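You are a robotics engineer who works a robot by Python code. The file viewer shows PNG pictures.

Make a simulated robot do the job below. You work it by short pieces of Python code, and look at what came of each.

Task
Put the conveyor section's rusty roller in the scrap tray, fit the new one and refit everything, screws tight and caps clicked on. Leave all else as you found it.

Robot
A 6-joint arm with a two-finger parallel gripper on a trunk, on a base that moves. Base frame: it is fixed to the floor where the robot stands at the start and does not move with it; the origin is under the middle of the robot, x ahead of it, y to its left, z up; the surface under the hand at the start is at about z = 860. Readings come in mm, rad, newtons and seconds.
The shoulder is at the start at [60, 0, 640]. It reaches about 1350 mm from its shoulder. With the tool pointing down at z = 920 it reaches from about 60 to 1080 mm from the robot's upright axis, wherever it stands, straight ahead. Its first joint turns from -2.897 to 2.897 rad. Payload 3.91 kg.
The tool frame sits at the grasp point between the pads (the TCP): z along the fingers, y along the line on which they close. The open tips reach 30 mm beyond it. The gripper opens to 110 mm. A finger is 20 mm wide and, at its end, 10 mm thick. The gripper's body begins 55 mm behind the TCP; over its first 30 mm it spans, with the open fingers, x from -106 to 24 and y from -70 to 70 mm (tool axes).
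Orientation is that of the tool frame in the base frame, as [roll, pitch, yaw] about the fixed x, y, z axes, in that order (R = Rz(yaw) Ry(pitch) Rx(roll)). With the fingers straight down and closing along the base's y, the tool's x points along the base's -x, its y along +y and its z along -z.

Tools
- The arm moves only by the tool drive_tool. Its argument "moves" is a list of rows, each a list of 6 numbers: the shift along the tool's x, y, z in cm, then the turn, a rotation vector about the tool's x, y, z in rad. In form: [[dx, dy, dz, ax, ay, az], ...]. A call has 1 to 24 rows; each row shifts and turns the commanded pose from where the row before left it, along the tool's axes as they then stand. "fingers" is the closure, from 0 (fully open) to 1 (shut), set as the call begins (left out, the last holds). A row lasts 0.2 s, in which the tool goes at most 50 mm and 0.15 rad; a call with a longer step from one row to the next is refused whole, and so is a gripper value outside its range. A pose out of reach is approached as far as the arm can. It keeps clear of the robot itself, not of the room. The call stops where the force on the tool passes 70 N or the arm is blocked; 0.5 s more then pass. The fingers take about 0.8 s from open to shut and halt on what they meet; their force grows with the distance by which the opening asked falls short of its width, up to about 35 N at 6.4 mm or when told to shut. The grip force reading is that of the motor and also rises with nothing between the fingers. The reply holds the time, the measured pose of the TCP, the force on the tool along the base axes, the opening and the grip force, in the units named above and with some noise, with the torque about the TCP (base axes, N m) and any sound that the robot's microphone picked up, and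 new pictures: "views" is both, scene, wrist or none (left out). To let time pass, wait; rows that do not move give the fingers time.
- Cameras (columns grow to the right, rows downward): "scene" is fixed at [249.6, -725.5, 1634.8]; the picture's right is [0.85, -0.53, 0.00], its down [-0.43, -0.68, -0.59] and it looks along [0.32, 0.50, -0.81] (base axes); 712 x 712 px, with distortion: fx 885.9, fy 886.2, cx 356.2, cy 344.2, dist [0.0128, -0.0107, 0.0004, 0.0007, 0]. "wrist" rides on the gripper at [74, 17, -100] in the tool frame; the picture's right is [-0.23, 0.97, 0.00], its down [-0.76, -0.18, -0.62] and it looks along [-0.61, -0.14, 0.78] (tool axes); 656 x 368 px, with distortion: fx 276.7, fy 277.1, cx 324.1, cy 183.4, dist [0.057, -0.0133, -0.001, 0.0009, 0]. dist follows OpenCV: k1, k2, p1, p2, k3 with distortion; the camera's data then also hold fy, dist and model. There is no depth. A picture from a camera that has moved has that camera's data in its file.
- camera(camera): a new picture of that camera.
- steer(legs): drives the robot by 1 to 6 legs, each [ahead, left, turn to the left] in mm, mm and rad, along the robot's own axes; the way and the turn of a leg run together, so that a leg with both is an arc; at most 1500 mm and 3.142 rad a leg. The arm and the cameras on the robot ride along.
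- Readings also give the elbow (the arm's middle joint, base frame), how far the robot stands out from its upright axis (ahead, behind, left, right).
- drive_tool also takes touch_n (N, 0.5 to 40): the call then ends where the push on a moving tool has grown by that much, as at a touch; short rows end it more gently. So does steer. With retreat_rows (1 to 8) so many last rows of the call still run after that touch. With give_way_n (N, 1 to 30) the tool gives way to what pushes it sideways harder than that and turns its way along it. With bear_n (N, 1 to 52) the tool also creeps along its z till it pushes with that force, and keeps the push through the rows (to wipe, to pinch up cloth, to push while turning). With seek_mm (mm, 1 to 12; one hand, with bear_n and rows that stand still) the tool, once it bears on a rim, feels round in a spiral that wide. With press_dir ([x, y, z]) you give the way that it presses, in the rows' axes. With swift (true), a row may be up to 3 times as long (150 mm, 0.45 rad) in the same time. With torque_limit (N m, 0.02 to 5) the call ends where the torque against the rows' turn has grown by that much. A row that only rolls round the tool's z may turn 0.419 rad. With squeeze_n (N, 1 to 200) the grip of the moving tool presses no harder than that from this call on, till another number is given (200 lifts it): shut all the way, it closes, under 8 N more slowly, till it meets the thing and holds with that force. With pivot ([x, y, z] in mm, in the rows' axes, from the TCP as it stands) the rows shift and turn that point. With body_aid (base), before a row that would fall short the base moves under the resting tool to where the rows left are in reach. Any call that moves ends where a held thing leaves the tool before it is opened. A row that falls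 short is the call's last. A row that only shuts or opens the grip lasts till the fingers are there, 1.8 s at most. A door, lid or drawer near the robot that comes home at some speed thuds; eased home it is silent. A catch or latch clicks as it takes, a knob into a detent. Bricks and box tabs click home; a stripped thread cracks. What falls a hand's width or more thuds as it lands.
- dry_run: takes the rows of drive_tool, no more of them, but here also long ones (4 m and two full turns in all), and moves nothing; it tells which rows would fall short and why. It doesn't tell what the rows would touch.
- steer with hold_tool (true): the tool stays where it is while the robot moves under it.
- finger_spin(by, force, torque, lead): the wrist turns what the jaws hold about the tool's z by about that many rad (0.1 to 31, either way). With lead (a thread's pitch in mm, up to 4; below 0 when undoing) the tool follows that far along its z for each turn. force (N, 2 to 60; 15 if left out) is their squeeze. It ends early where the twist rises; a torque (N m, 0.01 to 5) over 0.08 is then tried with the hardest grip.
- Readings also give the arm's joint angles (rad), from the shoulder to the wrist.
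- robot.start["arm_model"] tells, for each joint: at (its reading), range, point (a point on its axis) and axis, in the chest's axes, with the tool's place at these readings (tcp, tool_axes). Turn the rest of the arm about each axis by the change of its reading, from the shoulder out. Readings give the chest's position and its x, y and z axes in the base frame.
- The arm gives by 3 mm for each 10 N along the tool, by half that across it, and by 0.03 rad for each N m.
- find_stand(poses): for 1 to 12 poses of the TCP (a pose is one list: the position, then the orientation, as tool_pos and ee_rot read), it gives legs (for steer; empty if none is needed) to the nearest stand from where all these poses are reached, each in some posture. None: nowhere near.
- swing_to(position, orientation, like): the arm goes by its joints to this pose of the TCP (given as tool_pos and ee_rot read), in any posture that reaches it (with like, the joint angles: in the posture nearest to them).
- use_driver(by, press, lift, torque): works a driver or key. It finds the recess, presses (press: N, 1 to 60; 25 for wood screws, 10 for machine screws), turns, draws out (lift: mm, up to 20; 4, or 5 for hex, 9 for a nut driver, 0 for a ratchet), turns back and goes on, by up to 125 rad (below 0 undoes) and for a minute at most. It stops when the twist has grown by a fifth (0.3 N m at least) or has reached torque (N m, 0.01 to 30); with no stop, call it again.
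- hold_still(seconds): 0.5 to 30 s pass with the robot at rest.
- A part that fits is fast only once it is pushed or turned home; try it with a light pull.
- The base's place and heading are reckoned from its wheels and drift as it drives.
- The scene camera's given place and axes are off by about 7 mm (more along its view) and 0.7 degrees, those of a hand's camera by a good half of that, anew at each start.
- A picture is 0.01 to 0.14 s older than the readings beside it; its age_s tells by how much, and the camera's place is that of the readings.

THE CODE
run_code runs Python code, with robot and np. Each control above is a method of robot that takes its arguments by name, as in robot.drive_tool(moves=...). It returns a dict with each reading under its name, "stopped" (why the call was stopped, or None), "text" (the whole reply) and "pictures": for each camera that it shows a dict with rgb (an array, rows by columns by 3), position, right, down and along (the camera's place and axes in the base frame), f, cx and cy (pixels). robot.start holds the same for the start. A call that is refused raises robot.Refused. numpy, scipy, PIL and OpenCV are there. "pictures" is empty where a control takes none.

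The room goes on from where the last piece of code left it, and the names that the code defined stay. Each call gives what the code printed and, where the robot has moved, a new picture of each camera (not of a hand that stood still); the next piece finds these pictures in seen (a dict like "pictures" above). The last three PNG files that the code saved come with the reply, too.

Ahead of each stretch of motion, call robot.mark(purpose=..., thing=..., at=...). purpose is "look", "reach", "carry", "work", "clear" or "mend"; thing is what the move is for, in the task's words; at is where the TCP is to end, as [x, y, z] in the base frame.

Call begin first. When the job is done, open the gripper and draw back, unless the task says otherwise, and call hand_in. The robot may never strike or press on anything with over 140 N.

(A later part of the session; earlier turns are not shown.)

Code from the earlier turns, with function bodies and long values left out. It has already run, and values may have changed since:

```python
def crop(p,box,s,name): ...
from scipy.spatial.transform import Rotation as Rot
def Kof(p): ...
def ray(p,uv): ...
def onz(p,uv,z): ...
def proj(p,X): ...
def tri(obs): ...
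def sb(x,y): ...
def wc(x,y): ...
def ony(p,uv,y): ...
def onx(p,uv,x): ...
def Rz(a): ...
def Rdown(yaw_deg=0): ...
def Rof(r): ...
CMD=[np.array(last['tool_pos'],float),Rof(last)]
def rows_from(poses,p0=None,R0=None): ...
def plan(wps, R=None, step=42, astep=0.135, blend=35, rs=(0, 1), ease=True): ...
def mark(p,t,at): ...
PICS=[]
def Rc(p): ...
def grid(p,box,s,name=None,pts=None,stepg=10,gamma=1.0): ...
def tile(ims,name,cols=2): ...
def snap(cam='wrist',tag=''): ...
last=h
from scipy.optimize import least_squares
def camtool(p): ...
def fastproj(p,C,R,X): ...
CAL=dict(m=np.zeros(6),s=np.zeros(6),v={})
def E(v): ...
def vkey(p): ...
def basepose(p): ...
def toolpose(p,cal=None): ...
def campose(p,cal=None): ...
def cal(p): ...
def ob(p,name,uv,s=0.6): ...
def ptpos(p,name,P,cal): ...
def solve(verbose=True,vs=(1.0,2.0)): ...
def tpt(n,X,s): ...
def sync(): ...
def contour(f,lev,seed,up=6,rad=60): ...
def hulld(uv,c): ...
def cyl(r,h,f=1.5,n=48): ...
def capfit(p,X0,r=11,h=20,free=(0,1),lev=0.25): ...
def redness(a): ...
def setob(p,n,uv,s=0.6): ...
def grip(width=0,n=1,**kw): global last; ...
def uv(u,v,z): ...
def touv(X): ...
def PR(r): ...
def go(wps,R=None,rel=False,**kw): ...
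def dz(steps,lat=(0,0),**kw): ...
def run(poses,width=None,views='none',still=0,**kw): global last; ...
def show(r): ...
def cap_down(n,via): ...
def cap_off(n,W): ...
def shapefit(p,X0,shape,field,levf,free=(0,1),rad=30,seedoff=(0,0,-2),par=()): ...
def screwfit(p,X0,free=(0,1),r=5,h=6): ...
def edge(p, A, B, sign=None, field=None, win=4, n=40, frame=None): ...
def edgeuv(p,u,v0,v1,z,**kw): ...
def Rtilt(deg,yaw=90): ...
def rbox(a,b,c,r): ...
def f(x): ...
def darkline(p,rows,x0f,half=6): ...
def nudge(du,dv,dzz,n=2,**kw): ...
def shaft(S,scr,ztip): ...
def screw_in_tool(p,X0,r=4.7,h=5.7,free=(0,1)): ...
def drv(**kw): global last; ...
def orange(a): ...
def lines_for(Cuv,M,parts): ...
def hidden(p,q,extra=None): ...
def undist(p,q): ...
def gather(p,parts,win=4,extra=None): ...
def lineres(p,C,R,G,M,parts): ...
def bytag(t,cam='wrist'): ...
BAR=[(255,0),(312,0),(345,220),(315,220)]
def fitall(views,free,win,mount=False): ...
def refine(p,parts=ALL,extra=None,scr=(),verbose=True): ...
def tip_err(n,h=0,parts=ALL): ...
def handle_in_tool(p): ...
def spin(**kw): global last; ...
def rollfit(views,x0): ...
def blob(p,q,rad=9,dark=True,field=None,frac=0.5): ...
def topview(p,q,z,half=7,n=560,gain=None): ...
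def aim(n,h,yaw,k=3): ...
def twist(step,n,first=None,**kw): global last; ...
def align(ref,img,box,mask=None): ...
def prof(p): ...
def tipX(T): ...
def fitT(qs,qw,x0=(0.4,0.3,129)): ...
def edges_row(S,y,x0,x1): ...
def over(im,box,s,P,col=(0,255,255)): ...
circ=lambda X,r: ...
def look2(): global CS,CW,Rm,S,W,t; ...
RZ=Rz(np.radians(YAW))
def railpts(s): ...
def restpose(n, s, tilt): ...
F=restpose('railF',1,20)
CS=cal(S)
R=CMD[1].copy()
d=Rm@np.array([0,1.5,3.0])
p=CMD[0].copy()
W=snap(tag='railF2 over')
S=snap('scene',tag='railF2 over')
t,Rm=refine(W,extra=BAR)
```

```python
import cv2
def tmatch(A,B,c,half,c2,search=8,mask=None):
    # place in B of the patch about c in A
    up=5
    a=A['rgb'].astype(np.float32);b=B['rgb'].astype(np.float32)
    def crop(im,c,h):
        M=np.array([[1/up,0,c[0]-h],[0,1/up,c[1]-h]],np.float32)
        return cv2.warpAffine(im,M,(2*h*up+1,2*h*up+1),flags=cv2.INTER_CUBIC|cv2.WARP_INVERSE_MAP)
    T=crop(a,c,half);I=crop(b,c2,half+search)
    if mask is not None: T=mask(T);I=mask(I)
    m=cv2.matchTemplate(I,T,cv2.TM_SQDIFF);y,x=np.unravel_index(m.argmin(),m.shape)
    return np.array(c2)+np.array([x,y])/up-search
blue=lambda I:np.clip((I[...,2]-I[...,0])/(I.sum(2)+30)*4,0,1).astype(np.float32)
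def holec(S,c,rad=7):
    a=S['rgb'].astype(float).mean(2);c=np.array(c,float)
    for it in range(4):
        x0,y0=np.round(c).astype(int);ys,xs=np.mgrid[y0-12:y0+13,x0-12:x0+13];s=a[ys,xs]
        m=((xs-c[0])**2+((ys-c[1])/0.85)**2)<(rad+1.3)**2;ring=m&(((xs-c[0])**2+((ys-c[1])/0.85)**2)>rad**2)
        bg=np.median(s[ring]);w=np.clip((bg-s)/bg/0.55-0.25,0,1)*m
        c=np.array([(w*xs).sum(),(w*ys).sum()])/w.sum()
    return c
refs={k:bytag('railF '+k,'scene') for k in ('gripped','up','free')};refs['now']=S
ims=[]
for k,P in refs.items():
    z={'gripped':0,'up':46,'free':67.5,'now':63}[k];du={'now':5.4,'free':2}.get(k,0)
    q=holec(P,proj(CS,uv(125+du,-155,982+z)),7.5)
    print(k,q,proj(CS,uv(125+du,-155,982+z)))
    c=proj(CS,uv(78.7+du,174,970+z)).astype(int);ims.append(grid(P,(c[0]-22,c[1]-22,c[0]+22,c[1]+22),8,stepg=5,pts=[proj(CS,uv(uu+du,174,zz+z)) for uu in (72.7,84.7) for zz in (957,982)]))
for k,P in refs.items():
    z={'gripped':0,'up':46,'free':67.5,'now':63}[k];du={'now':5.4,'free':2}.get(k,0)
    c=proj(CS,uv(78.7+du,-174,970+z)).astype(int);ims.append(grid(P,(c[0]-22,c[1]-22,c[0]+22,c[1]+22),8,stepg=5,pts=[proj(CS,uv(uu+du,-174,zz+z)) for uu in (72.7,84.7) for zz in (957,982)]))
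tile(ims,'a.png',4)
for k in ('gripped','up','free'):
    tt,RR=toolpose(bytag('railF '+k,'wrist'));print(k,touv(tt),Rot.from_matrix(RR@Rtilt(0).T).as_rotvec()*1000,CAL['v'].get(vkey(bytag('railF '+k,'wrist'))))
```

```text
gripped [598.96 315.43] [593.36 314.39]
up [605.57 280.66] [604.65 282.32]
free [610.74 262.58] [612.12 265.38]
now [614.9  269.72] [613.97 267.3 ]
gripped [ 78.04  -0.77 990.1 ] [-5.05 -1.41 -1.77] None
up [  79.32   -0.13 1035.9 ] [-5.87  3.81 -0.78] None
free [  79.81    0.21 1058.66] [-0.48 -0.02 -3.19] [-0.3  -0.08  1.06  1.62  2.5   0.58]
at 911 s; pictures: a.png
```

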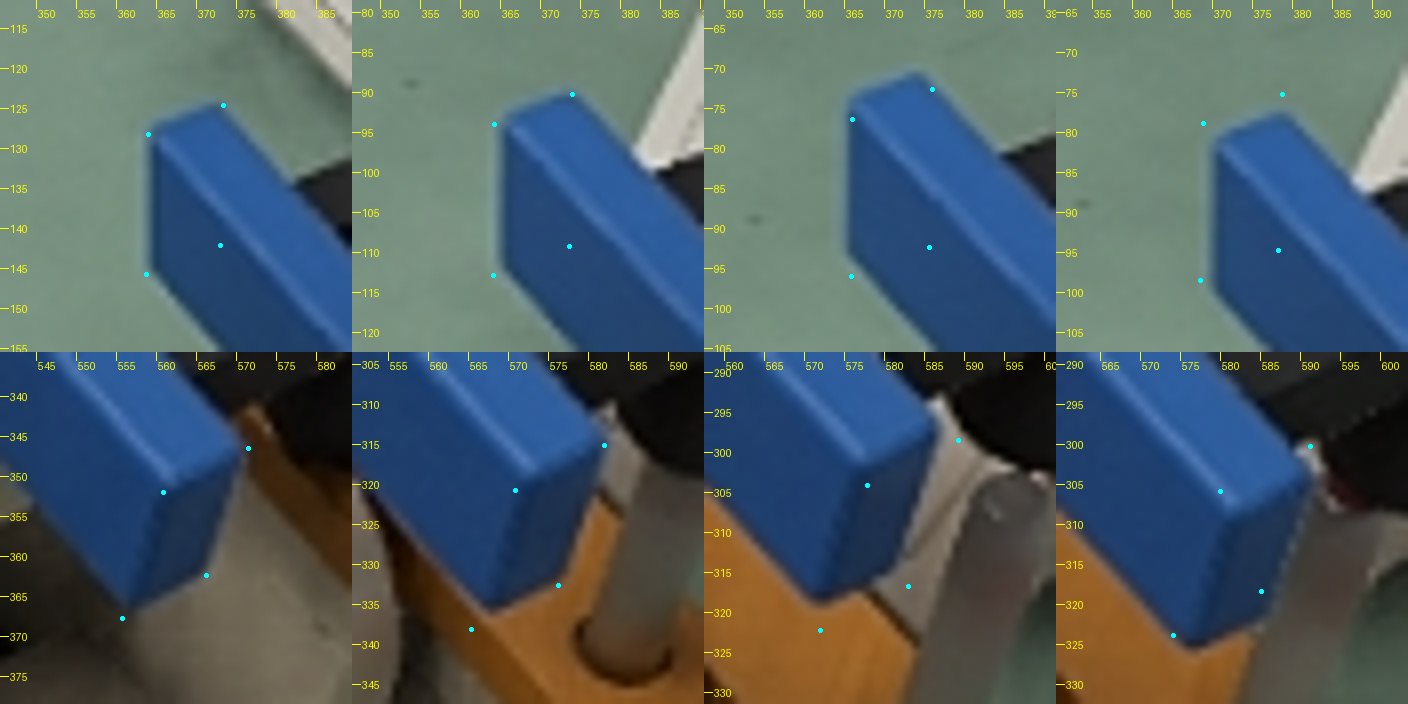

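```python
def railX(x,X):  # x=(du,dv,dz,ru,rv,rz[mrad]) about the bar's middle top ; X seated (u,v,z)
    X=np.array(X,float);c=np.array([np.sign(X[0])*78.7,0,982.]);Y=c+x[:3]+E(np.array(x[3:])/1000)@(X-c);return uv(*Y)
def barends(s,P,ref,x0):
    o=[]
    for vv in (174,-174):
        X=(s*78.7,vv,971);c=proj(CS,uv(*X));o.append((X,tmatch(ref,P,c,14,proj(CS,railX(x0,X)),mask=blue)))
    return o
def railfit(s,P,Wp,ref,x0,holes=(-155,),hoff=None,wt=1):
    tt,RR=refine(Wp,extra=BAR,verbose=False);obs=barends(s,P,ref,x0)
    for vv in holes:
        X=(s*125,vv,982);obs.append((X,holec(P,holec(P,proj(CS,railX(x0,X)),7.5 if vv<0 else 6),7.5 if vv<0 else 6)-(hoff[vv] if hoff else 0)))
    def f(x):
        e=[(proj(CS,railX(x,X))-q)/0.3 for X,q in obs]
        y=lambda X:(RR.T@(railX(x,X)-tt))[1]
        e.append([wt*y((s*78.7,0,975))/0.4,wt*(y((s*78.7,100,975))-y((s*78.7,-100,975)))/0.6,wt*(y((s*78.7,0,1075))-y((s*78.7,0,975)))/0.8,x[3]/15])
        return np.concatenate(e)
    so=least_squares(f,x0);x=so.x
    print('rail',x,'res',np.round(f(x),1),'\n   tool',touv(tt),Rot.from_matrix(RZ.T@RR@Rtilt(0).T@RZ).as_rotvec()*1000,'bar top in tool',RR.T@(railX(x,(s*78.7,0,982))-tt))
    for vv in (155,-155): print('   sleeve foot',vv,touv(railX(x,(s*125,vv,942)))-[s*125,vv,0])
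    return x,tt,RR
ref=refs['gripped']
for k,x0 in (('up',[0.5,0,46,0,0,0]),('free',[1,0,68,0,0,0])):
    print(k);railfit(1,refs[k],bytag('railF '+k,'wrist'),ref,np.array(x0,float))
print('now');x,t,Rm=railfit(1,S,W,ref,np.array([5.4,-1,61,0,0,0.]))
```

```text
up
rail [ 0.69 -0.03 47.13 -0.67 -2.98  0.22] res [-0.1 -0.  -0.2 -1.2  0.3  1.2  0.1  0.1  0.9 -0. ] 
   tool [  79.5    -0.9  1036.44] [-5.94  4.28 -0.18] bar top in tool [-0.91  0.09  7.31]
   sleeve foot 155 [  0.77  -0.05 989.16]
   sleeve foot -155 [  0.84  -0.05 989.37]
free
rail [  0.78   0.88  70.48   3.47 -12.05  -1.68] res [-0.1  0.  -0.6 -1.8  0.8  1.8  0.1  0.3  1.4  0.2] 
   tool [  79.6     0.31 1059.08] [-1.62 -0.83 -2.62] bar top in tool [-0.58  0.12  6.6 ]
   sleeve foot 155 [   1.52    0.94 1013.58]
   sleeve foot -155 [   1.01    0.94 1012.5 ]
now
rail [ 5.24 -2.34 61.83  4.96 -7.56  0.6 ] res [-0.3  0.  -0.8 -1.9  1.   1.9  0.   0.1  1.4  0.3] 
   tool [  84.08   -1.19 1060.43] [4.26 3.83 0.36] bar top in tool [ 1.22  0.08 16.6 ]
   sleeve foot 155 [   5.45   -2.12 1004.95]
   sleeve foot -155 [   5.64   -2.11 1003.41]
at 911 s; pictures: none, as the robot has not moved
```

```python
def railmove(x,dzz,k=(.6,1),gain=1,roll=None):
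    w=-np.array([x[3],roll if roll is not None else x[4],x[5]])/1000;dR=RZ@w
    d=RZ@(np.array([-x[0],-x[1],0])*gain+np.cross(w,[0,0,50.])+[0,0,dzz]-np.cross([x[3]/1000,(roll or 0)/1000,0],[0,0,0]))
    d=RZ@(np.array([-x[0],-x[1],0])*gain+np.cross(w,[0,0,16.])+[0,0,dzz])
    p=CMD[0].copy();R=CMD[1].copy()
    return run([(p+d*f,E(dR*f)@R) for f in k])
r=railmove(x,-4.5,roll=2.5,k=(.5,.85,1))
W=snap();S=snap('scene');x,t,Rm=railfit(1,S,W,ref,np.array([0,0,57,0,0,0.]))
tile([grid(S,(560,240,640,360),7),grid(refs['up'],(560,240,640,360),7)],'a.png')
```

```text
t 911.8 pos [ 660.9 -255.6 1056.2] uv [76.61  2.98] err [ 3.22  0.75 -1.3 ] rot [ 3.   0.8 -0.2] F [0.6, -0.1, -1.9] T [-0.02, 0.0, 0.0] w 11.0 g 34.8
rail [ -2.13   1.3   58.11   0.58 -11.26   0.19] res [-0.3  0.  -0.5 -1.5  0.8  1.5 -0.  -0.   1.1  0. ] 
   tool [  76.59    2.28 1056.58] [ 0.86 -2.08  0.21] bar top in tool [ 1.    0.06 16.47]
   sleeve foot 155 [  -1.72    1.33 1000.72]
   sleeve foot -155 [  -1.66    1.33 1000.54]
at 912 s; pictures: scene, wrist, a.png
```

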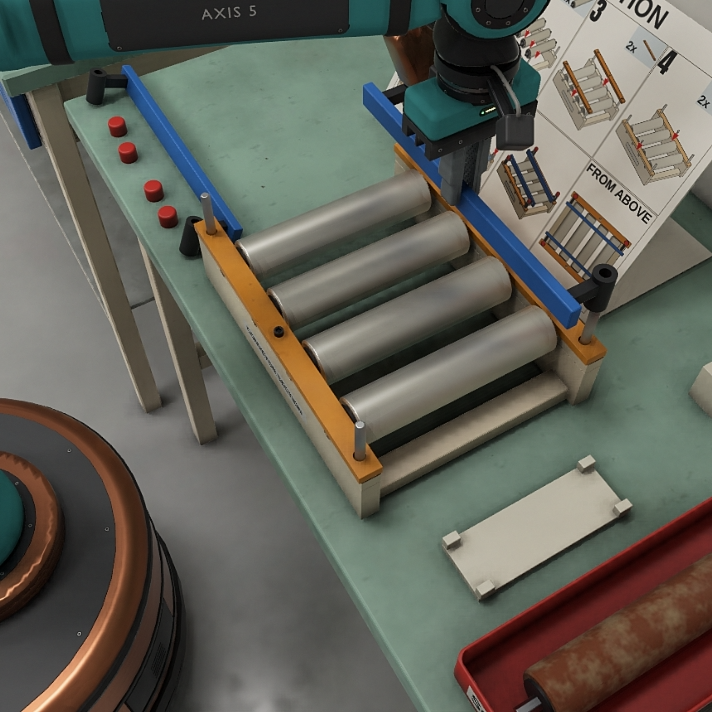

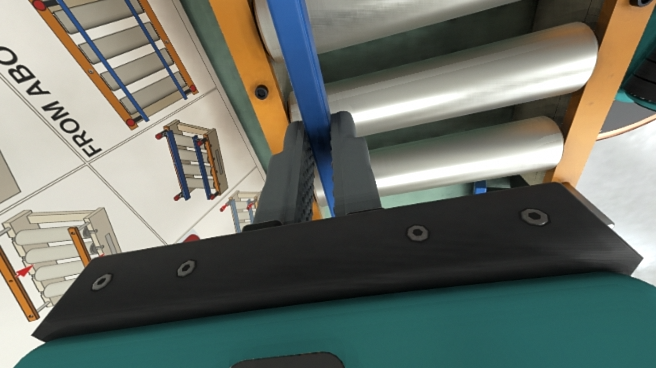

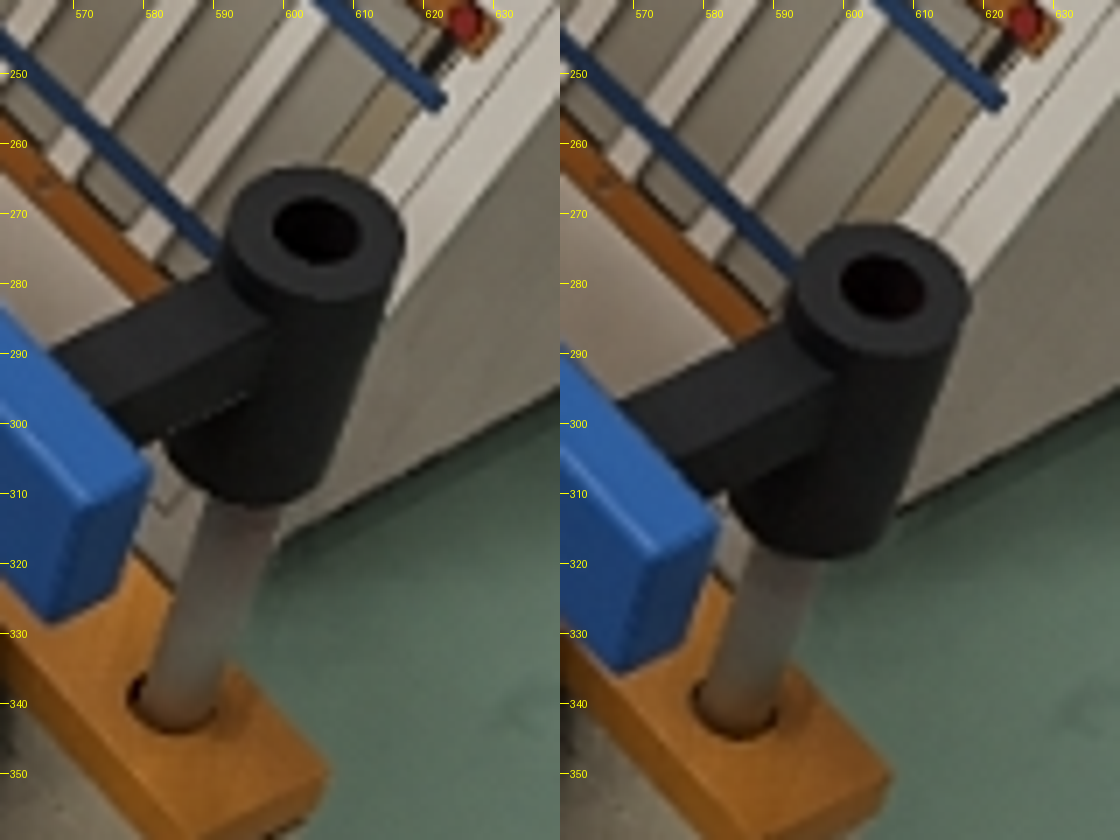

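```python
r=nudge(1.2,-0.7,-2.8,2)
W=snap();S=snap('scene');x,t,Rm=railfit(1,S,W,ref,np.array([0,0,55,0,0,0.]))
```

```text
t 912.6 pos [ 662.  -256.1 1052.3] uv [77.73  2.52] err [ 3.14  0.99 -2.4 ] rot [ 2.9 -1.2 -0.2] F [0.1, 0.7, -1.4] T [0.01, 0.05, 0.0] w 11.0 g 34.9
rail [ -1.89   0.49  54.83   0.11 -11.26  -0.02] res [-0.2 -0.  -0.1 -1.5  0.4  1.5  0.  -0.1  1.1  0. ] 
   tool [  76.86    1.31 1053.49] [ 0.62 -2.07  0.41] bar top in tool [ 0.83  0.08 16.65]
   sleeve foot 155 [ -1.44   0.49 997.38]
   sleeve foot -155 [ -1.44   0.49 997.34]
at 913 s; pictures: scene, wrist
```

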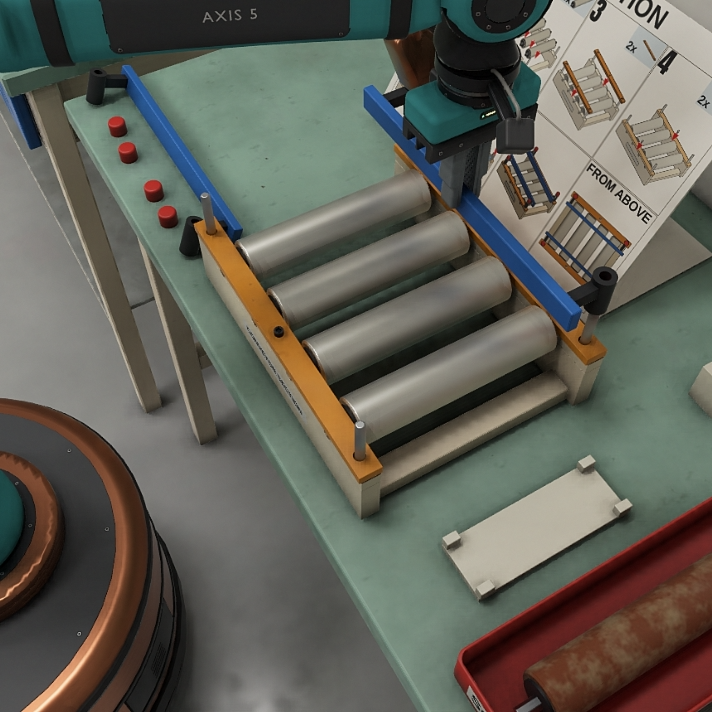

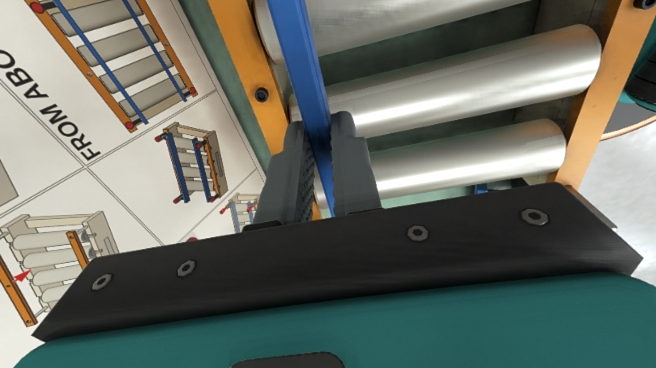

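```python
r=dz([0,-1,-1,-1,-1,-1,-2,-2,-2],lat=(1.5,-0.45),touch_n=4)
W=snap();S=snap('scene');x,t,Rm=railfit(1,S,W,ref,np.array([0,0,last['tool_pos'][2]-997.5,0,0,0.]))
```

```text
t 914.6 pos [ 663.5 -257.7 1051. ] uv [79.28  0.97] err [ 3.14 -0.16  0.  ] rot [0.1 5.1 1.8] F [-2.7, -1.7, -3.0] T [-0.12, 0.19, -0.03] w 11.0 g 35.1
   > stopped in row 8: the force on the tool changed by as much as was asked; the commanded pose now lies on the row's line, as far along as the tool got
rail [ 0.29 -0.24 52.76 -2.73 -5.28  0.43] res [-0.2 -0.  -0.3 -1.3  0.4  1.4  0.   0.   1.  -0.2] 
   tool [  79.11    0.66 1051.5 ] [-3.36  3.06  0.35] bar top in tool [ 0.84  0.07 16.74]
   sleeve foot 155 [  0.44  -0.33 994.58]
   sleeve foot -155 [  0.57  -0.32 995.43]
at 915 s; pictures: scene, wrist
```

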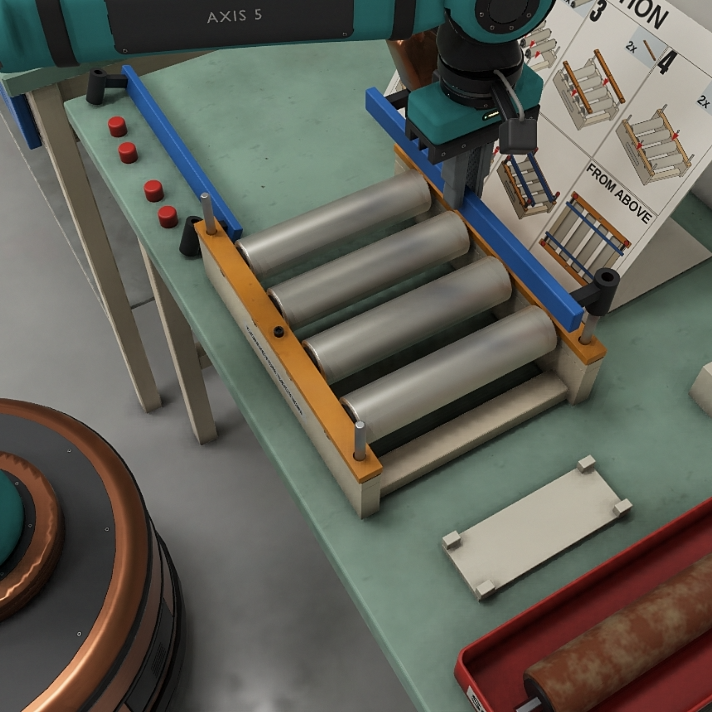

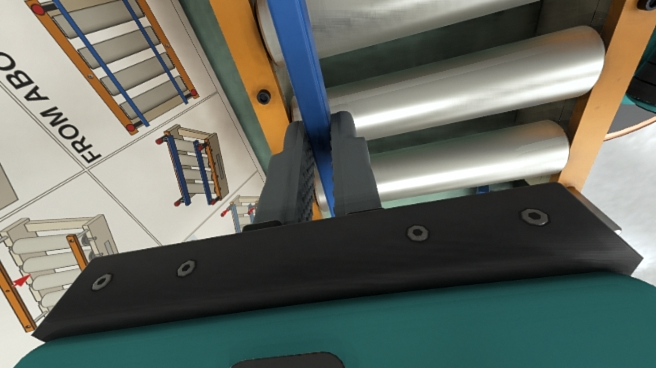

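```python
r=dz([-1,-2,-2,-3,-3,-4],lat=(-0.6,-0.3),touch_n=7)
W=snap();S=snap('scene');x,t,Rm=railfit(1,S,W,ref,np.array([0,0,last['tool_pos'][2]-997.5,0,0,0.]))
```

```text
t 916.3 pos [ 661.7 -258.4 1037.7] uv [77.51  0.21] err [ 1.94 -0.56  1.7 ] rot [ 2.  -0.2 -1.2] F [0.0, -1.3, -1.4] T [-0.08, 0.07, -0.03] w 11.0 g 34.5
rail [ -0.47  -0.19  38.76  -3.03 -12.51  -2.08] res [-0.3 -0.1  0.4 -1.6 -0.1  1.6  0.  -0.5  1.2 -0.2] 
   tool [  78.27    0.82 1037.96] [-1.5  -2.63 -0.68] bar top in tool [ 0.98  0.09 17.2 ]
   sleeve foot 155 [  0.35  -0.41 980.88]
   sleeve foot -155 [ -0.3   -0.41 981.81]
at 916 s; pictures: scene, wrist
```

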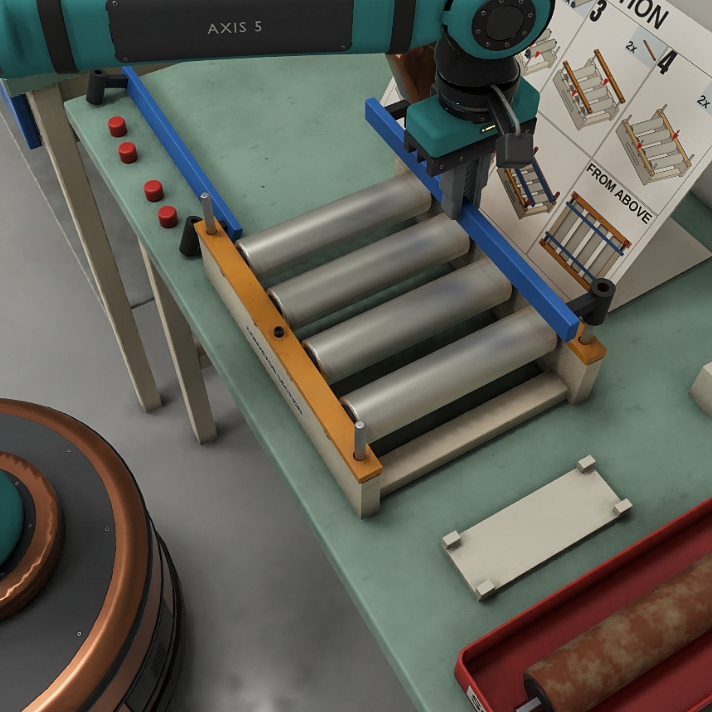

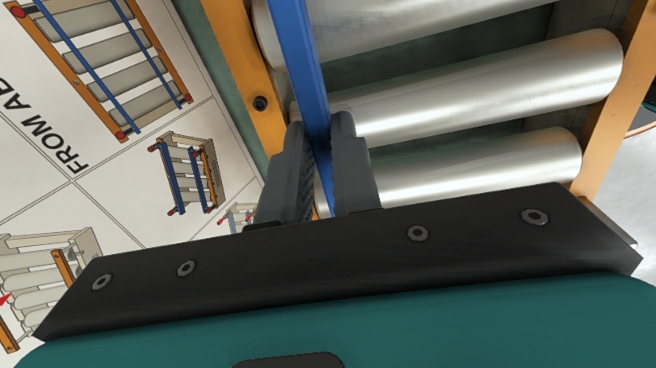

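```python
r=dz([-5]*7+[-2]*5,lat=(0,-0.2),touch_n=7)
W=snap(tag='railF2 seated');S=snap('scene',tag='railF2 seated');x,t,Rm=railfit(1,S,W,ref,np.array([0,0,last['tool_pos'][2]-998.5,0,0,0.]),holes=())
tile([grid(S,(560,280,640,380),7),grid(refs['gripped'],(560,280,640,380),7)],'a.png')
```

```text
t 919.0 pos [ 663.2 -257.3 1000.7] uv [78.97  1.36] err [3.44 0.74 0.  ] rot [ 3.   1.8 -1.2] F [-2.1, -2.2, -0.8] T [-0.04, 0.1, -0.08] w 11.0 g 34.9
   > stopped in row 11: the force on the tool changed by as much as was asked; the commanded pose now lies on the row's line, as far along as the tool got
rail [-0.17 -0.5   1.49 -1.74 -0.02 -0.78] res [ 0.  -0.  -0.   0.  -0.   0.   0.  -0.1] 
   tool [  78.53    0.52 1001.15] [-0.68 -0.02 -0.86] bar top in tool [ 1.   -0.   17.67]
   sleeve foot 155 [ -0.05  -0.6  943.22]
   sleeve foot -155 [ -0.29  -0.6  943.76]
at 919 s; pictures: scene, wrist, a.png
```

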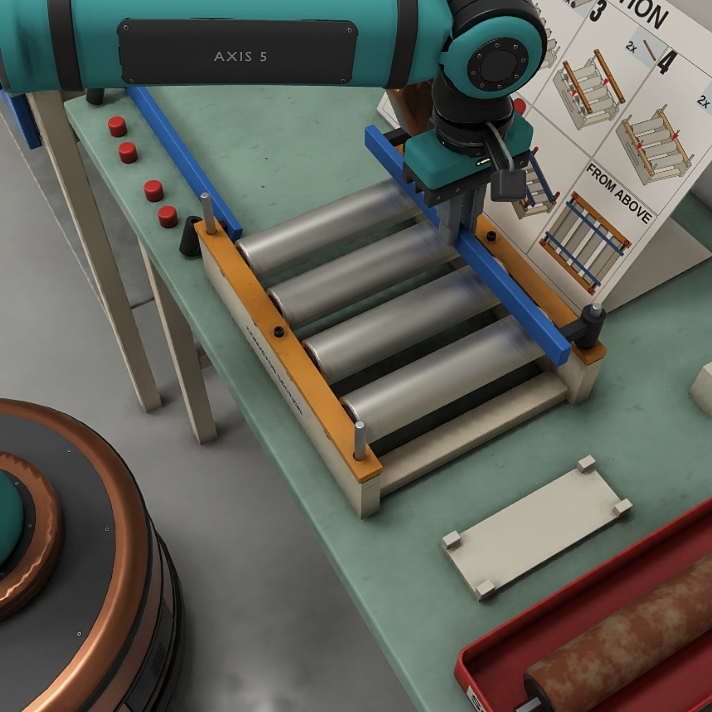

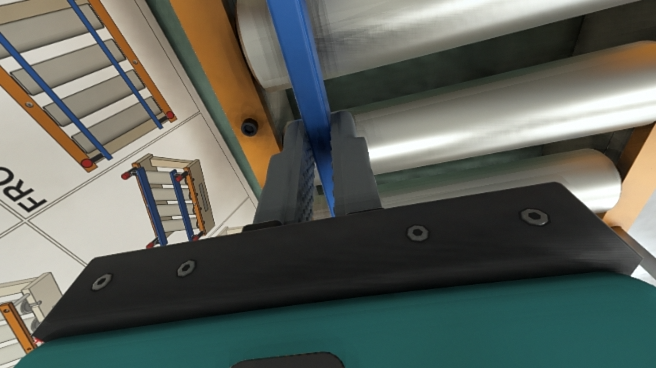

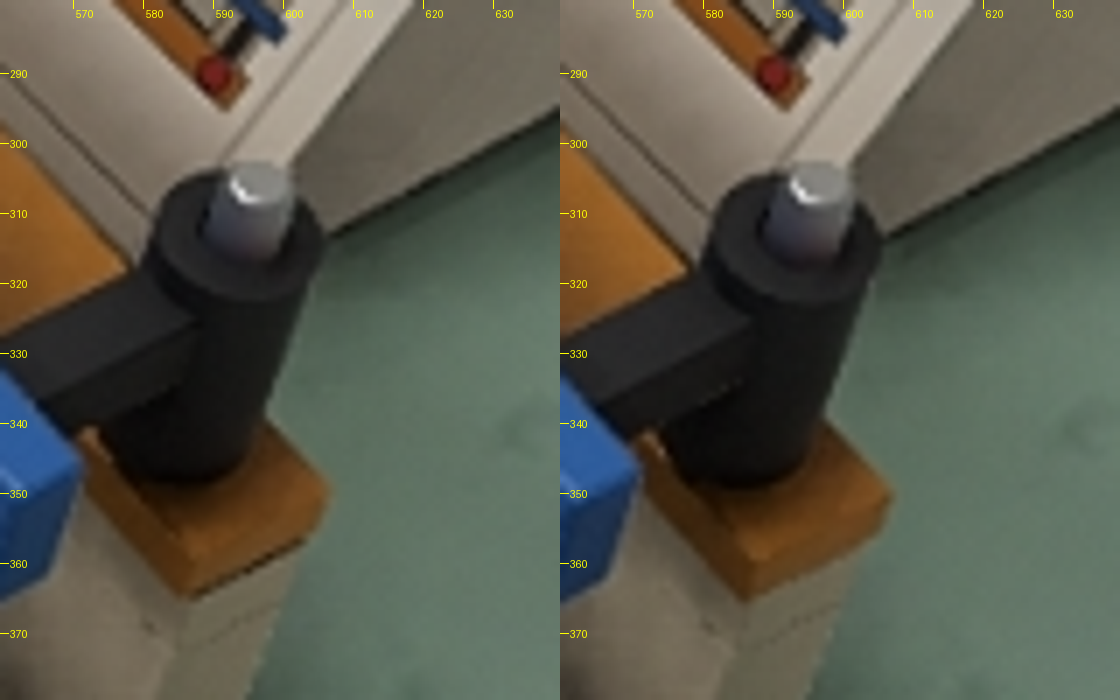

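```python
sc=[p for p in PICS if p['cam']=='scene']
print([(p['id'],p['tag']) for p in sc])
A=bytag('railF free','scene');B=PICS[204];C=S
ims=[]
for box in ((572,330,616,374),(345,450,389,494),(385,125,429,169),(185,205,229,249)):
    for P in (A,B,C): ims.append(grid(P,box,9,stepg=5))
tile(ims[:6],'a.png',3);tile(ims[6:],'b.png',3)
```

```text
[(1, 'start'), (3, ''), (5, ''), (8, ''), (10, ''), (28, ''), (31, 'railN gripped'), (33, 'railN up'), (35, 'railN free'), (37, ''), (39, 'railN touch'), (41, 'railN put'), (43, ''), (46, 'railF gripped'), (48, 'railF up'), (50, 'railF free'), (52, ''), (54, 'railF touch'), (56, 'railF put'), (58, ''), (63, 'key over F'), (65, ''), (67, ''), (68, ''), (71, ''), (73, ''), (75, ''), (76, ''), (79, ''), (81, ''), (83, ''), (85, ''), (86, ''), (93, ''), (95, ''), (97, ''), (99, ''), (102, 'stripF gripped'), (104, ''), (106, 'stripF up'), (108, 'stripF free'), (110, 'stripF touch'), (113, ''), (116, ''), (118, ''), (122, 'stripN gripped'), (124, 'stripN up'), (126, 'stripN free'), (128, 'stripN touch'), (131, ''), (134, 'rusty up'), (136, ''), (139, ''), (141, 'new gripped'), (143, 'new over slots'), (145, ''), (147, ''), (150, 'stripF over'), (152, ''), (154, ''), (156, ''), (158, ''), (160, ''), (163, 'stripN over'), (165, ''), (167, ''), (170, ''), (172, ''), (174, ''), (178, ''), (180, ''), (182, ''), (183, ''), (187, ''), (190, ''), (192, ''), (194, ''), (196, ''), (198, ''), (200, ''), (202, ''), (204, ''), (206, ''), (208, ''), (210, ''), (212, ''), (214, 'key back hover'), (218, 'railF2 hover'), (220, 'railF2 around'), (222, 'railF2 gripped'), (224, 'railF2 over'), (226, ''), (228, ''), (230, ''), (232, ''), (234, 'railF2 seated')]
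at 919 s; pictures: a.png, b.png
```

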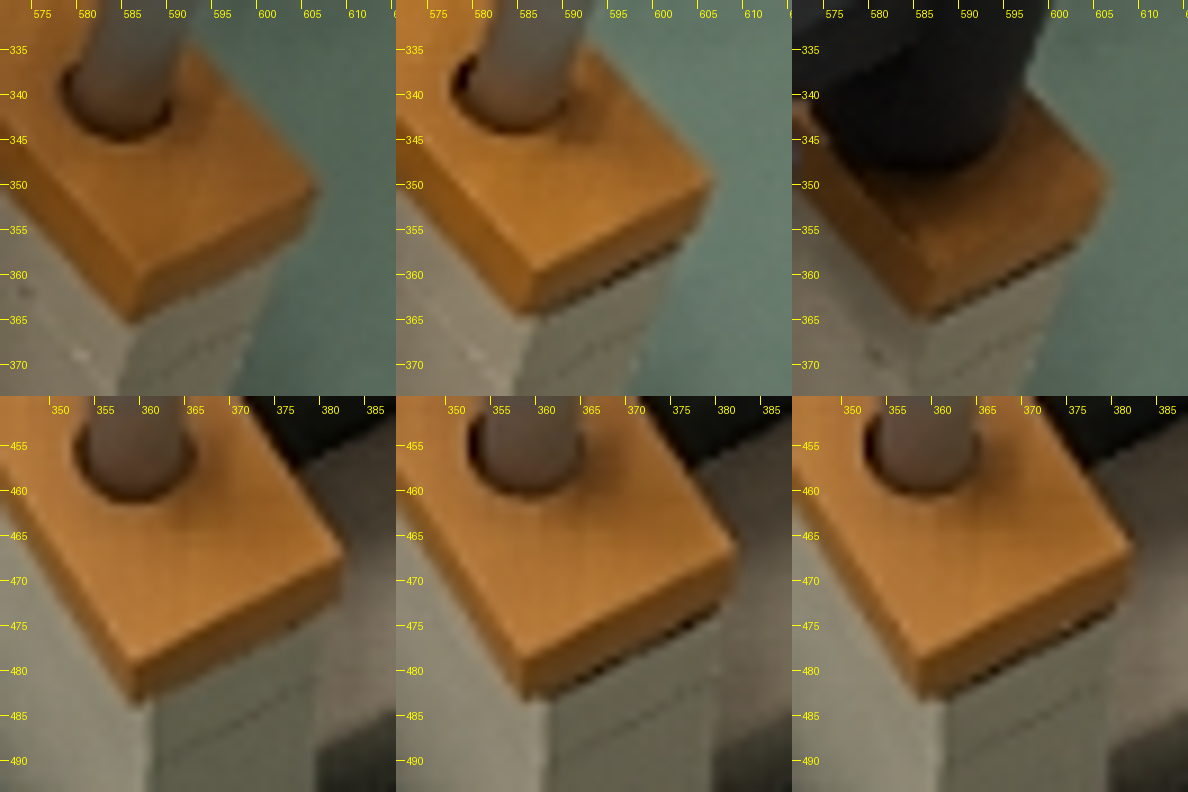

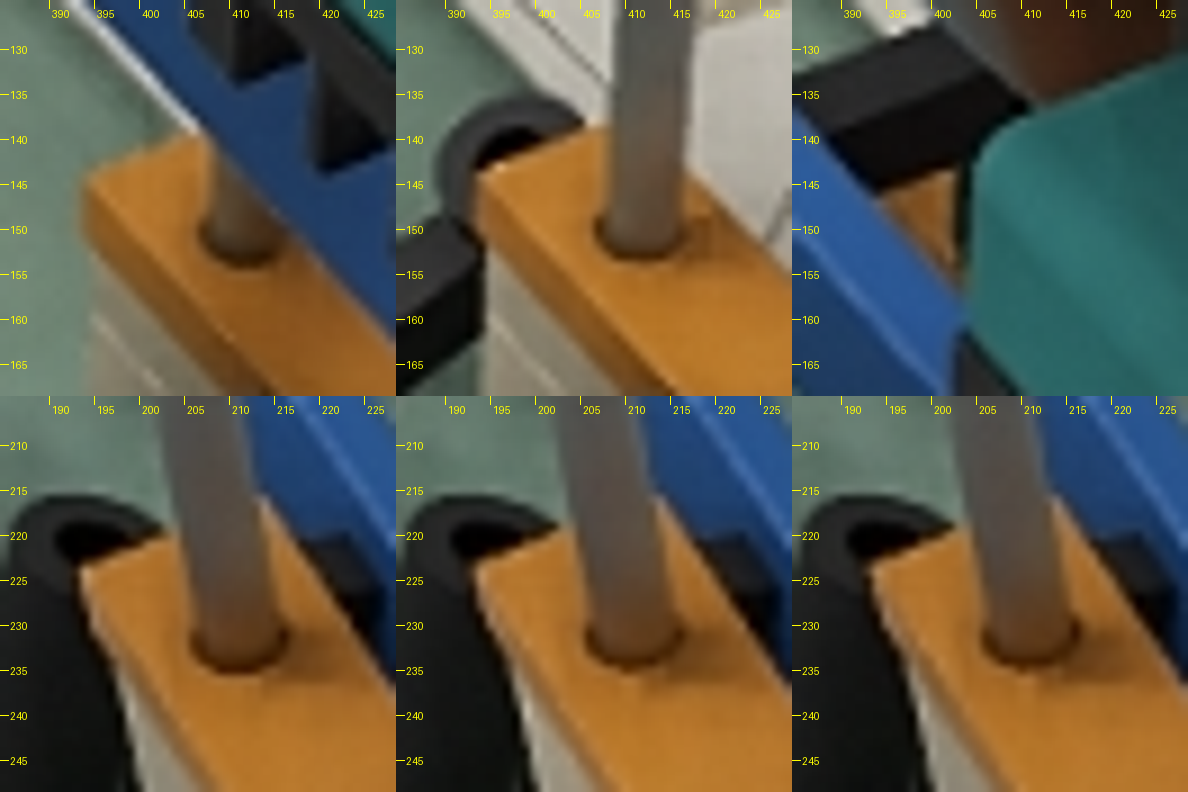

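```python
P=PICS[218]
for tl in (18.5,):
    Fn=restpose('railN',-1,tl)
    box=(80,55,170,145);a=grid(P,box,8,stepg=10)
    for L in railpts(-1): over(a,box[:2],8,[proj(CS,Fn(X)) for X in L])
    box=(170,175,260,265);b=grid(P,box,8,stepg=10)
    for L in railpts(-1): over(b,box[:2],8,[proj(CS,Fn(X)) for X in L])
tile([a,b],'a.png')
print(touv(Fn((-78.7,0,982))),touv(Fn((-78.7,0,996.5))))
```

```text
[-78.86 369.38 886.05] [-74.26 369.38 899.8 ]
at 919 s; pictures: a.png
```

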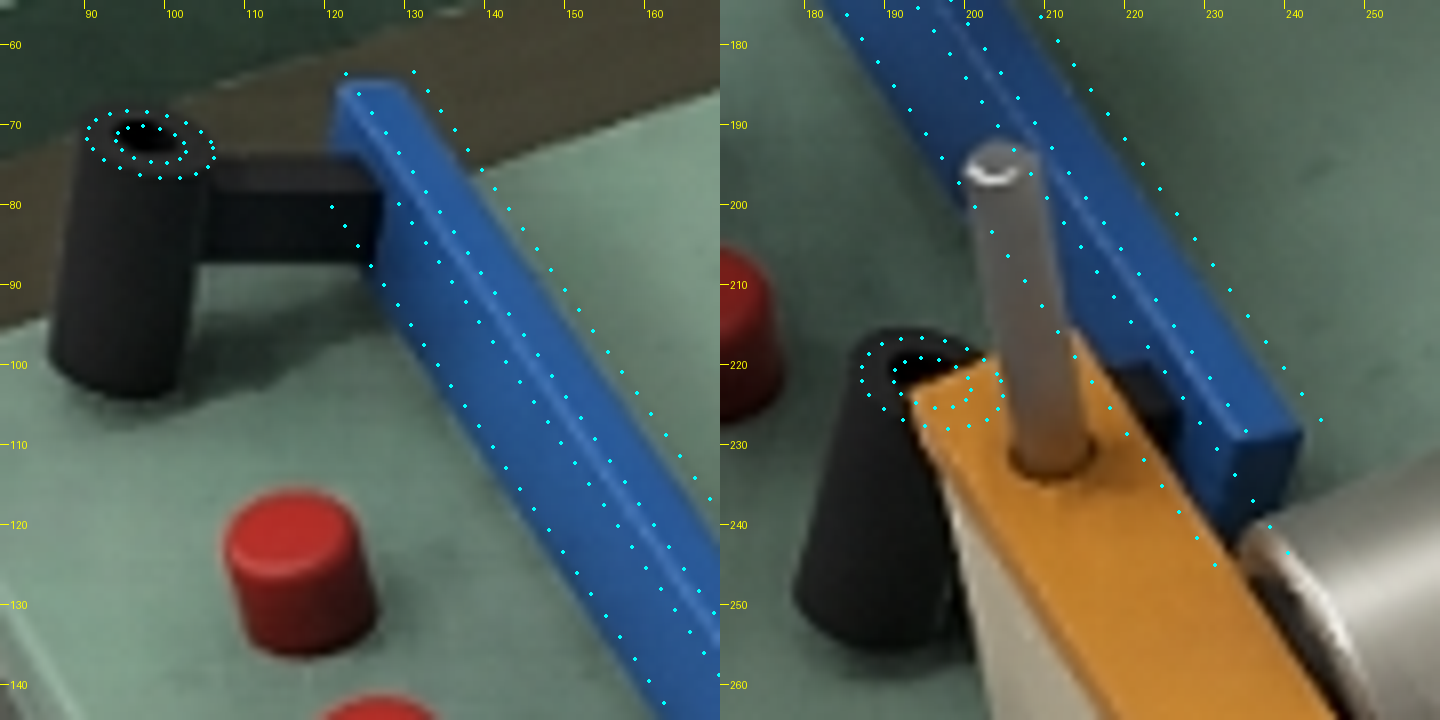

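```python
mark('clear','far guide rail',np.array(last['tool_pos'])+[0,0,45])
r=dz([-1.2,0],lat=(-0.4,-0.3),width=30)
sync()
Rg=Rtilt(20);G=uv(-76.5,369,898.5);hov=G-Rg[:,2]*45
mark('reach','near guide rail',G)
p=CMD[0].copy()
r=go([p+[0,0,48],uv(40,110,1058),uv(-25,290,1040),hov-Rg[:,2]*50,hov],Rg,width=30,rs=(0.25,0.85),blend=25)
W=snap(tag='railN2 hover');S=snap('scene',tag='railN2 hover')
CW=cal(W);t,Rm=toolpose(W)
box=(260,0,400,220);a=grid(W,box,5,stepg=20)
for L in railpts(-1): over(a,box[:2],5,[proj(CW,Fn(X)) for X in L])
a.save('a.png');print([Rm.T@(Fn((-78.7,v,982))-t) for v in (-100,0,100)])
```

```text
t 919.7 pos [ 663.6 -256.2  998. ] uv [79.33  2.47] err [ 4.24  2.14 -1.5 ] rot [ 0.8 -3.1 -0.2] F [-0.7, -0.4, -0.3] T [-0.03, 0.01, -0.01] w 30.6 g 0.1
t 923.6 pos [536.  115.5 940.8] uv [-61.36 369.42] err [-0.23  0.43  0.01] rot [-4.   0.7 -2.8] F [0.1, 0.4, 1.0] T [0.02, 0.02, 0.02] w 30.6 g 0.0
[array([99.87, -2.71, 57.72]), array([-0.13, -2.31, 57.43]), array([-100.13,   -1.91,   57.15])]
at 924 s; pictures: scene, wrist, a.png
```

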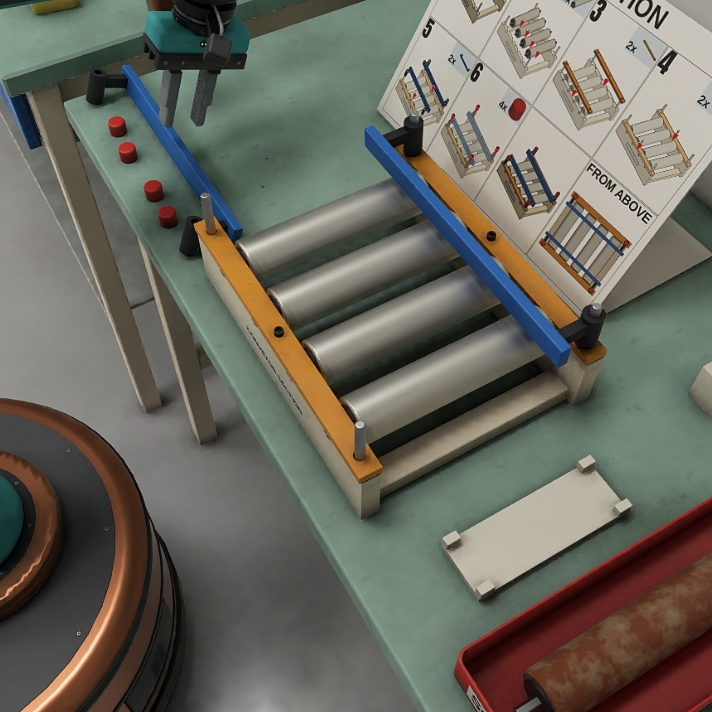

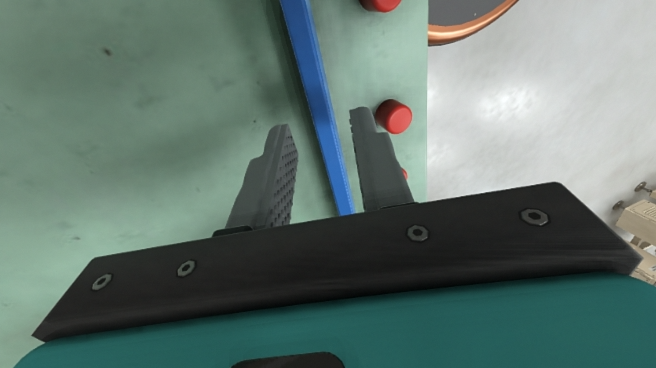

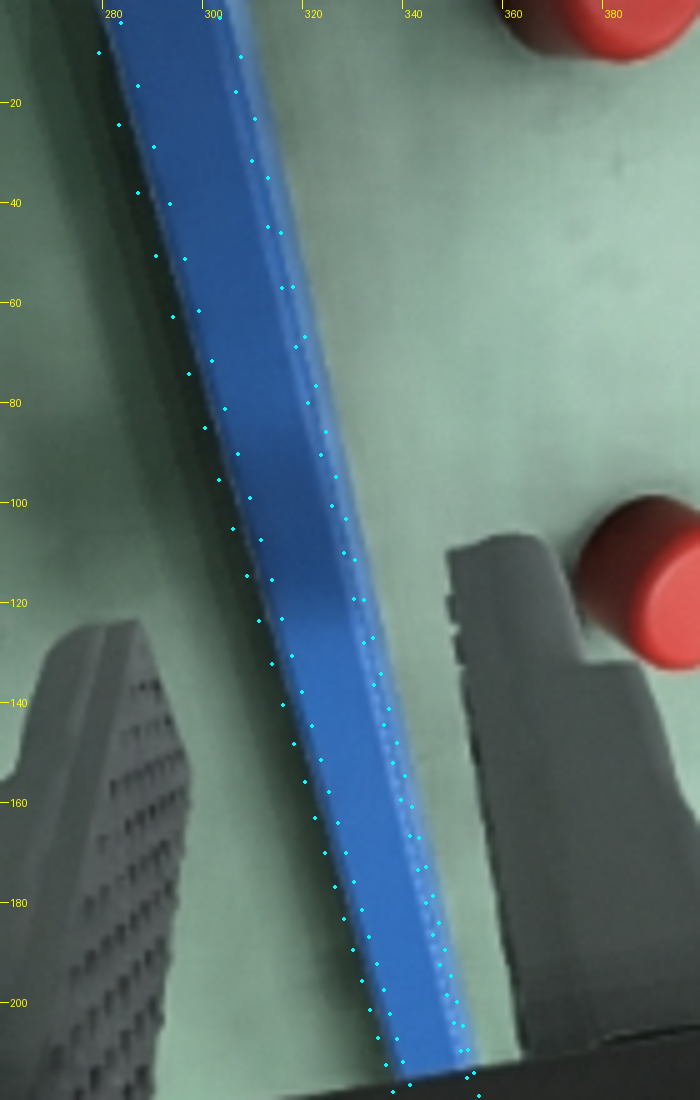

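```python
p=CMD[0].copy();R=CMD[1].copy()
d=Rm@np.array([0,-0.7,44.0])
r=run([(p+d*f,R) for f in (.3,.6,.85)],width=24)
r=run([(p+d*f,R) for f in (.93,1)],width=24,touch_n=4)
W=snap(tag='railN2 around')
t,Rm=toolpose(W);e=Rm.T@(Fn((-78.7,0,982))-t)+[0,1.6,1];print(t,e)
if not r['stopped'] and abs(e[1])<2.5:
    r=grip(0)
W2=snap(tag='railN2 gripped')
tile([grid(W,(220,0,440,240),3,stepg=20),grid(W2,(220,0,440,240),3,stepg=20)],'a.png')
```

```text
t 924.6 pos [524.8 113.  906.5] uv [-72.46 366.53] err [ 0.81 -2.4   1.06] rot [-3.9  1.7 -2.8] F [-0.2, -0.5, -0.5] T [-0.04, -0.02, 0.03] w 24.5 g 0.1
t 925.5 pos [521.4 113.9 900.9] uv [-75.89 367.3 ] err [-0.43 -1.55  1.69] rot [-4.   0.7 -2.8] F [0.3, 0.4, -0.3] T [0.0, 0.02, 0.01] w 24.5 g 0.1
[521.4 113.9 900.9] [-2.13 -0.69 15.96]
t 926.0 pos [521.7 113.5 900.8] uv [-75.58 366.92] err [-0.13 -1.95  1.59] rot [-1.9  3.6  0.2] F [0.3, 0.0, 0.4] T [0.05, 0.06, -0.02] w 11.5 g 35.0
   > mean force: [-0.19, 0.36, 0.27]
at 926 s; pictures: scene, wrist, a.png
```

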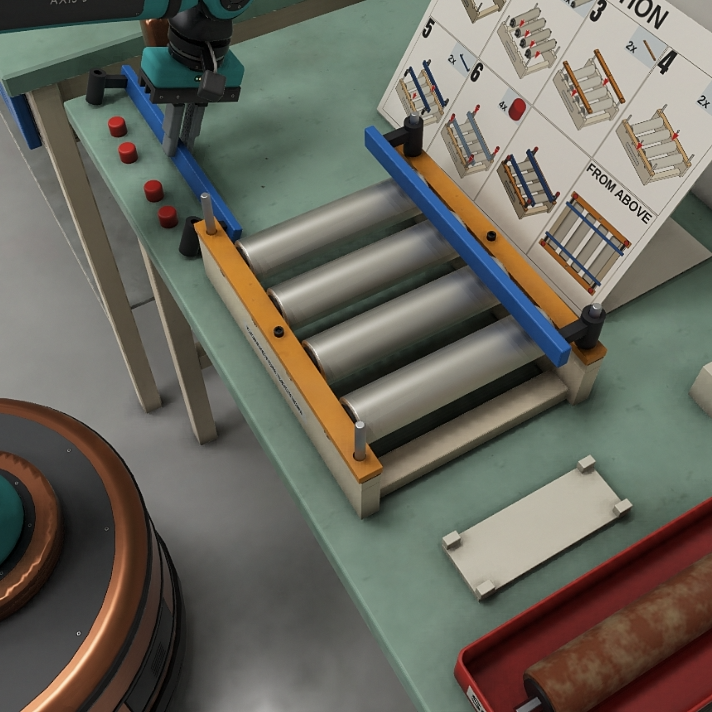

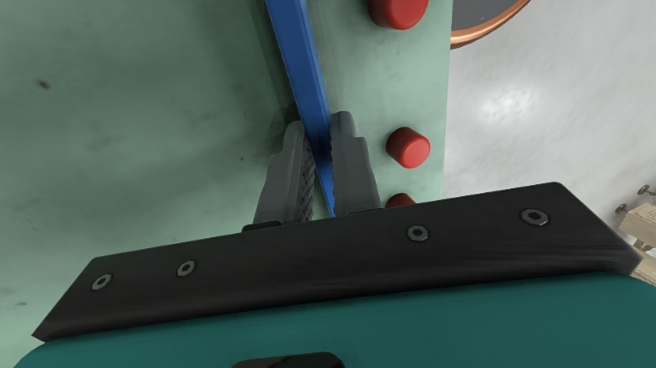

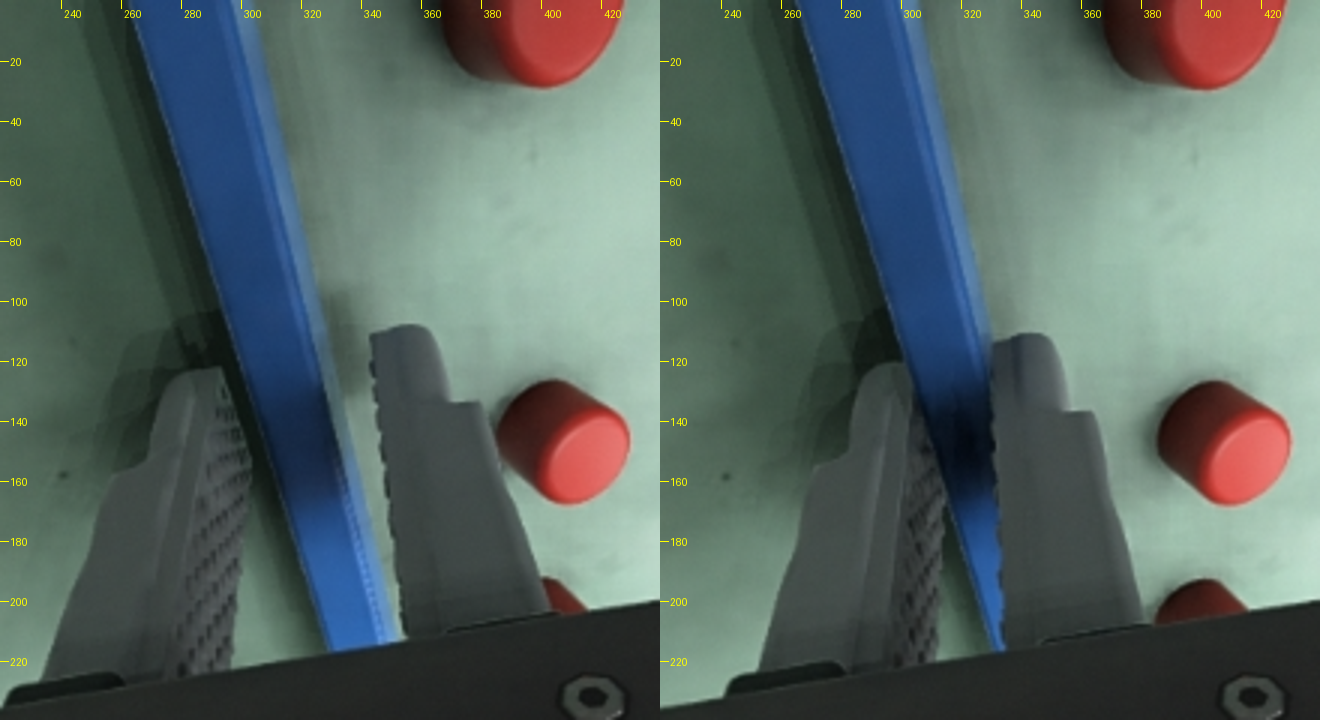

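```python
mark('carry','near guide rail',uv(-79.3,-2.3,998))
p=CMD[0].copy()
r=go([p+[3,0,40],uv(-74,362,1040),uv(-79,300,1080),uv(-79.3,40,1080),uv(-79.3,-1.5,1070),uv(-79.3,-1.5,1058)],Rtilt(0),rs=(0.06,0.4),step=36,astep=0.09,blend=30)
W=snap(tag='railN2 over');S=snap('scene',tag='railN2 over')
refN=bytag('railN gripped','scene')
for k,x0 in (('up',[0.5,0,45,0,0,0]),('free',[0,1,67,0,0,0])):
    print(k);railfit(-1,bytag('railN '+k,'scene'),bytag('railN '+k,'wrist'),refN,np.array(x0,float),holes=(155,-155))
print('now');x,t,Rm=railfit(-1,S,W,refN,np.array([touv(last['tool_pos'])[0]+79.3,touv(last['tool_pos'])[1]+2.3,last['tool_pos'][2]-998,0,0,0.]),holes=(155,-155))
U=bytag('railN up','scene')
tile([grid(S,(170,120,270,220),6),grid(U,(170,120,270,220),6),grid(S,(330,350,430,450),6),grid(U,(330,350,430,450),6)],'a.png')
```

```text
t 930.6 pos [ 506.4 -257.1 1060.8] uv [-77.74  -3.99] err [ 1.47 -2.55  2.8 ] rot [ 0.1  1.6 -1.8] F [0.0, -0.2, -1.3] T [-0.03, -0.02, -0.04] w 11.5 g 34.9
up
rail [ -0.55  -0.9   47.76 -10.48  13.03  -0.76] res [-0.1  0.2  0.1 -2.   0.3 -0.3 -0.3  2.1  0.  -0.1 -1.9 -0.7] 
   tool [ -79.36   -2.77 1035.01] [-8.51 -1.82 -0.27] bar top in tool [-1.91 -0.1   5.24]
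   sleeve foot 155 [ -0.96  -1.29 988.74]
   sleeve foot -155 [ -1.17  -1.27 991.99]
free
rail [-2.17 -1.04 70.9  -2.05 14.94 -0.38] res [ 0.1  0.7 -0.1 -2.6  0.3 -0.8 -0.1  2.6  0.2 -0.2 -1.8 -0.1] 
   tool [ -80.89   -2.68 1057.57] [1.47 0.28 0.35] bar top in tool [-1.63 -0.02  4.68]
   sleeve foot 155 [  -2.71   -1.11 1013.27]
   sleeve foot -155 [  -2.82   -1.11 1013.91]
now
rail [ 0.59 -3.58 64.5   1.14 19.87 -0.13] res [-0.2  0.   0.4 -2.2  0.5 -0.1 -0.6  2.2  0.1 -0.2 -2.3  0.1] 
   tool [ -78.2    -4.67 1060.94] [0.05 1.44 0.54] bar top in tool [-1.09 -0.1  14.44]
   sleeve foot 155 [  -0.18   -3.53 1007.61]
   sleeve foot -155 [  -0.22   -3.53 1007.25]
at 931 s; pictures: scene, wrist, a.png
```

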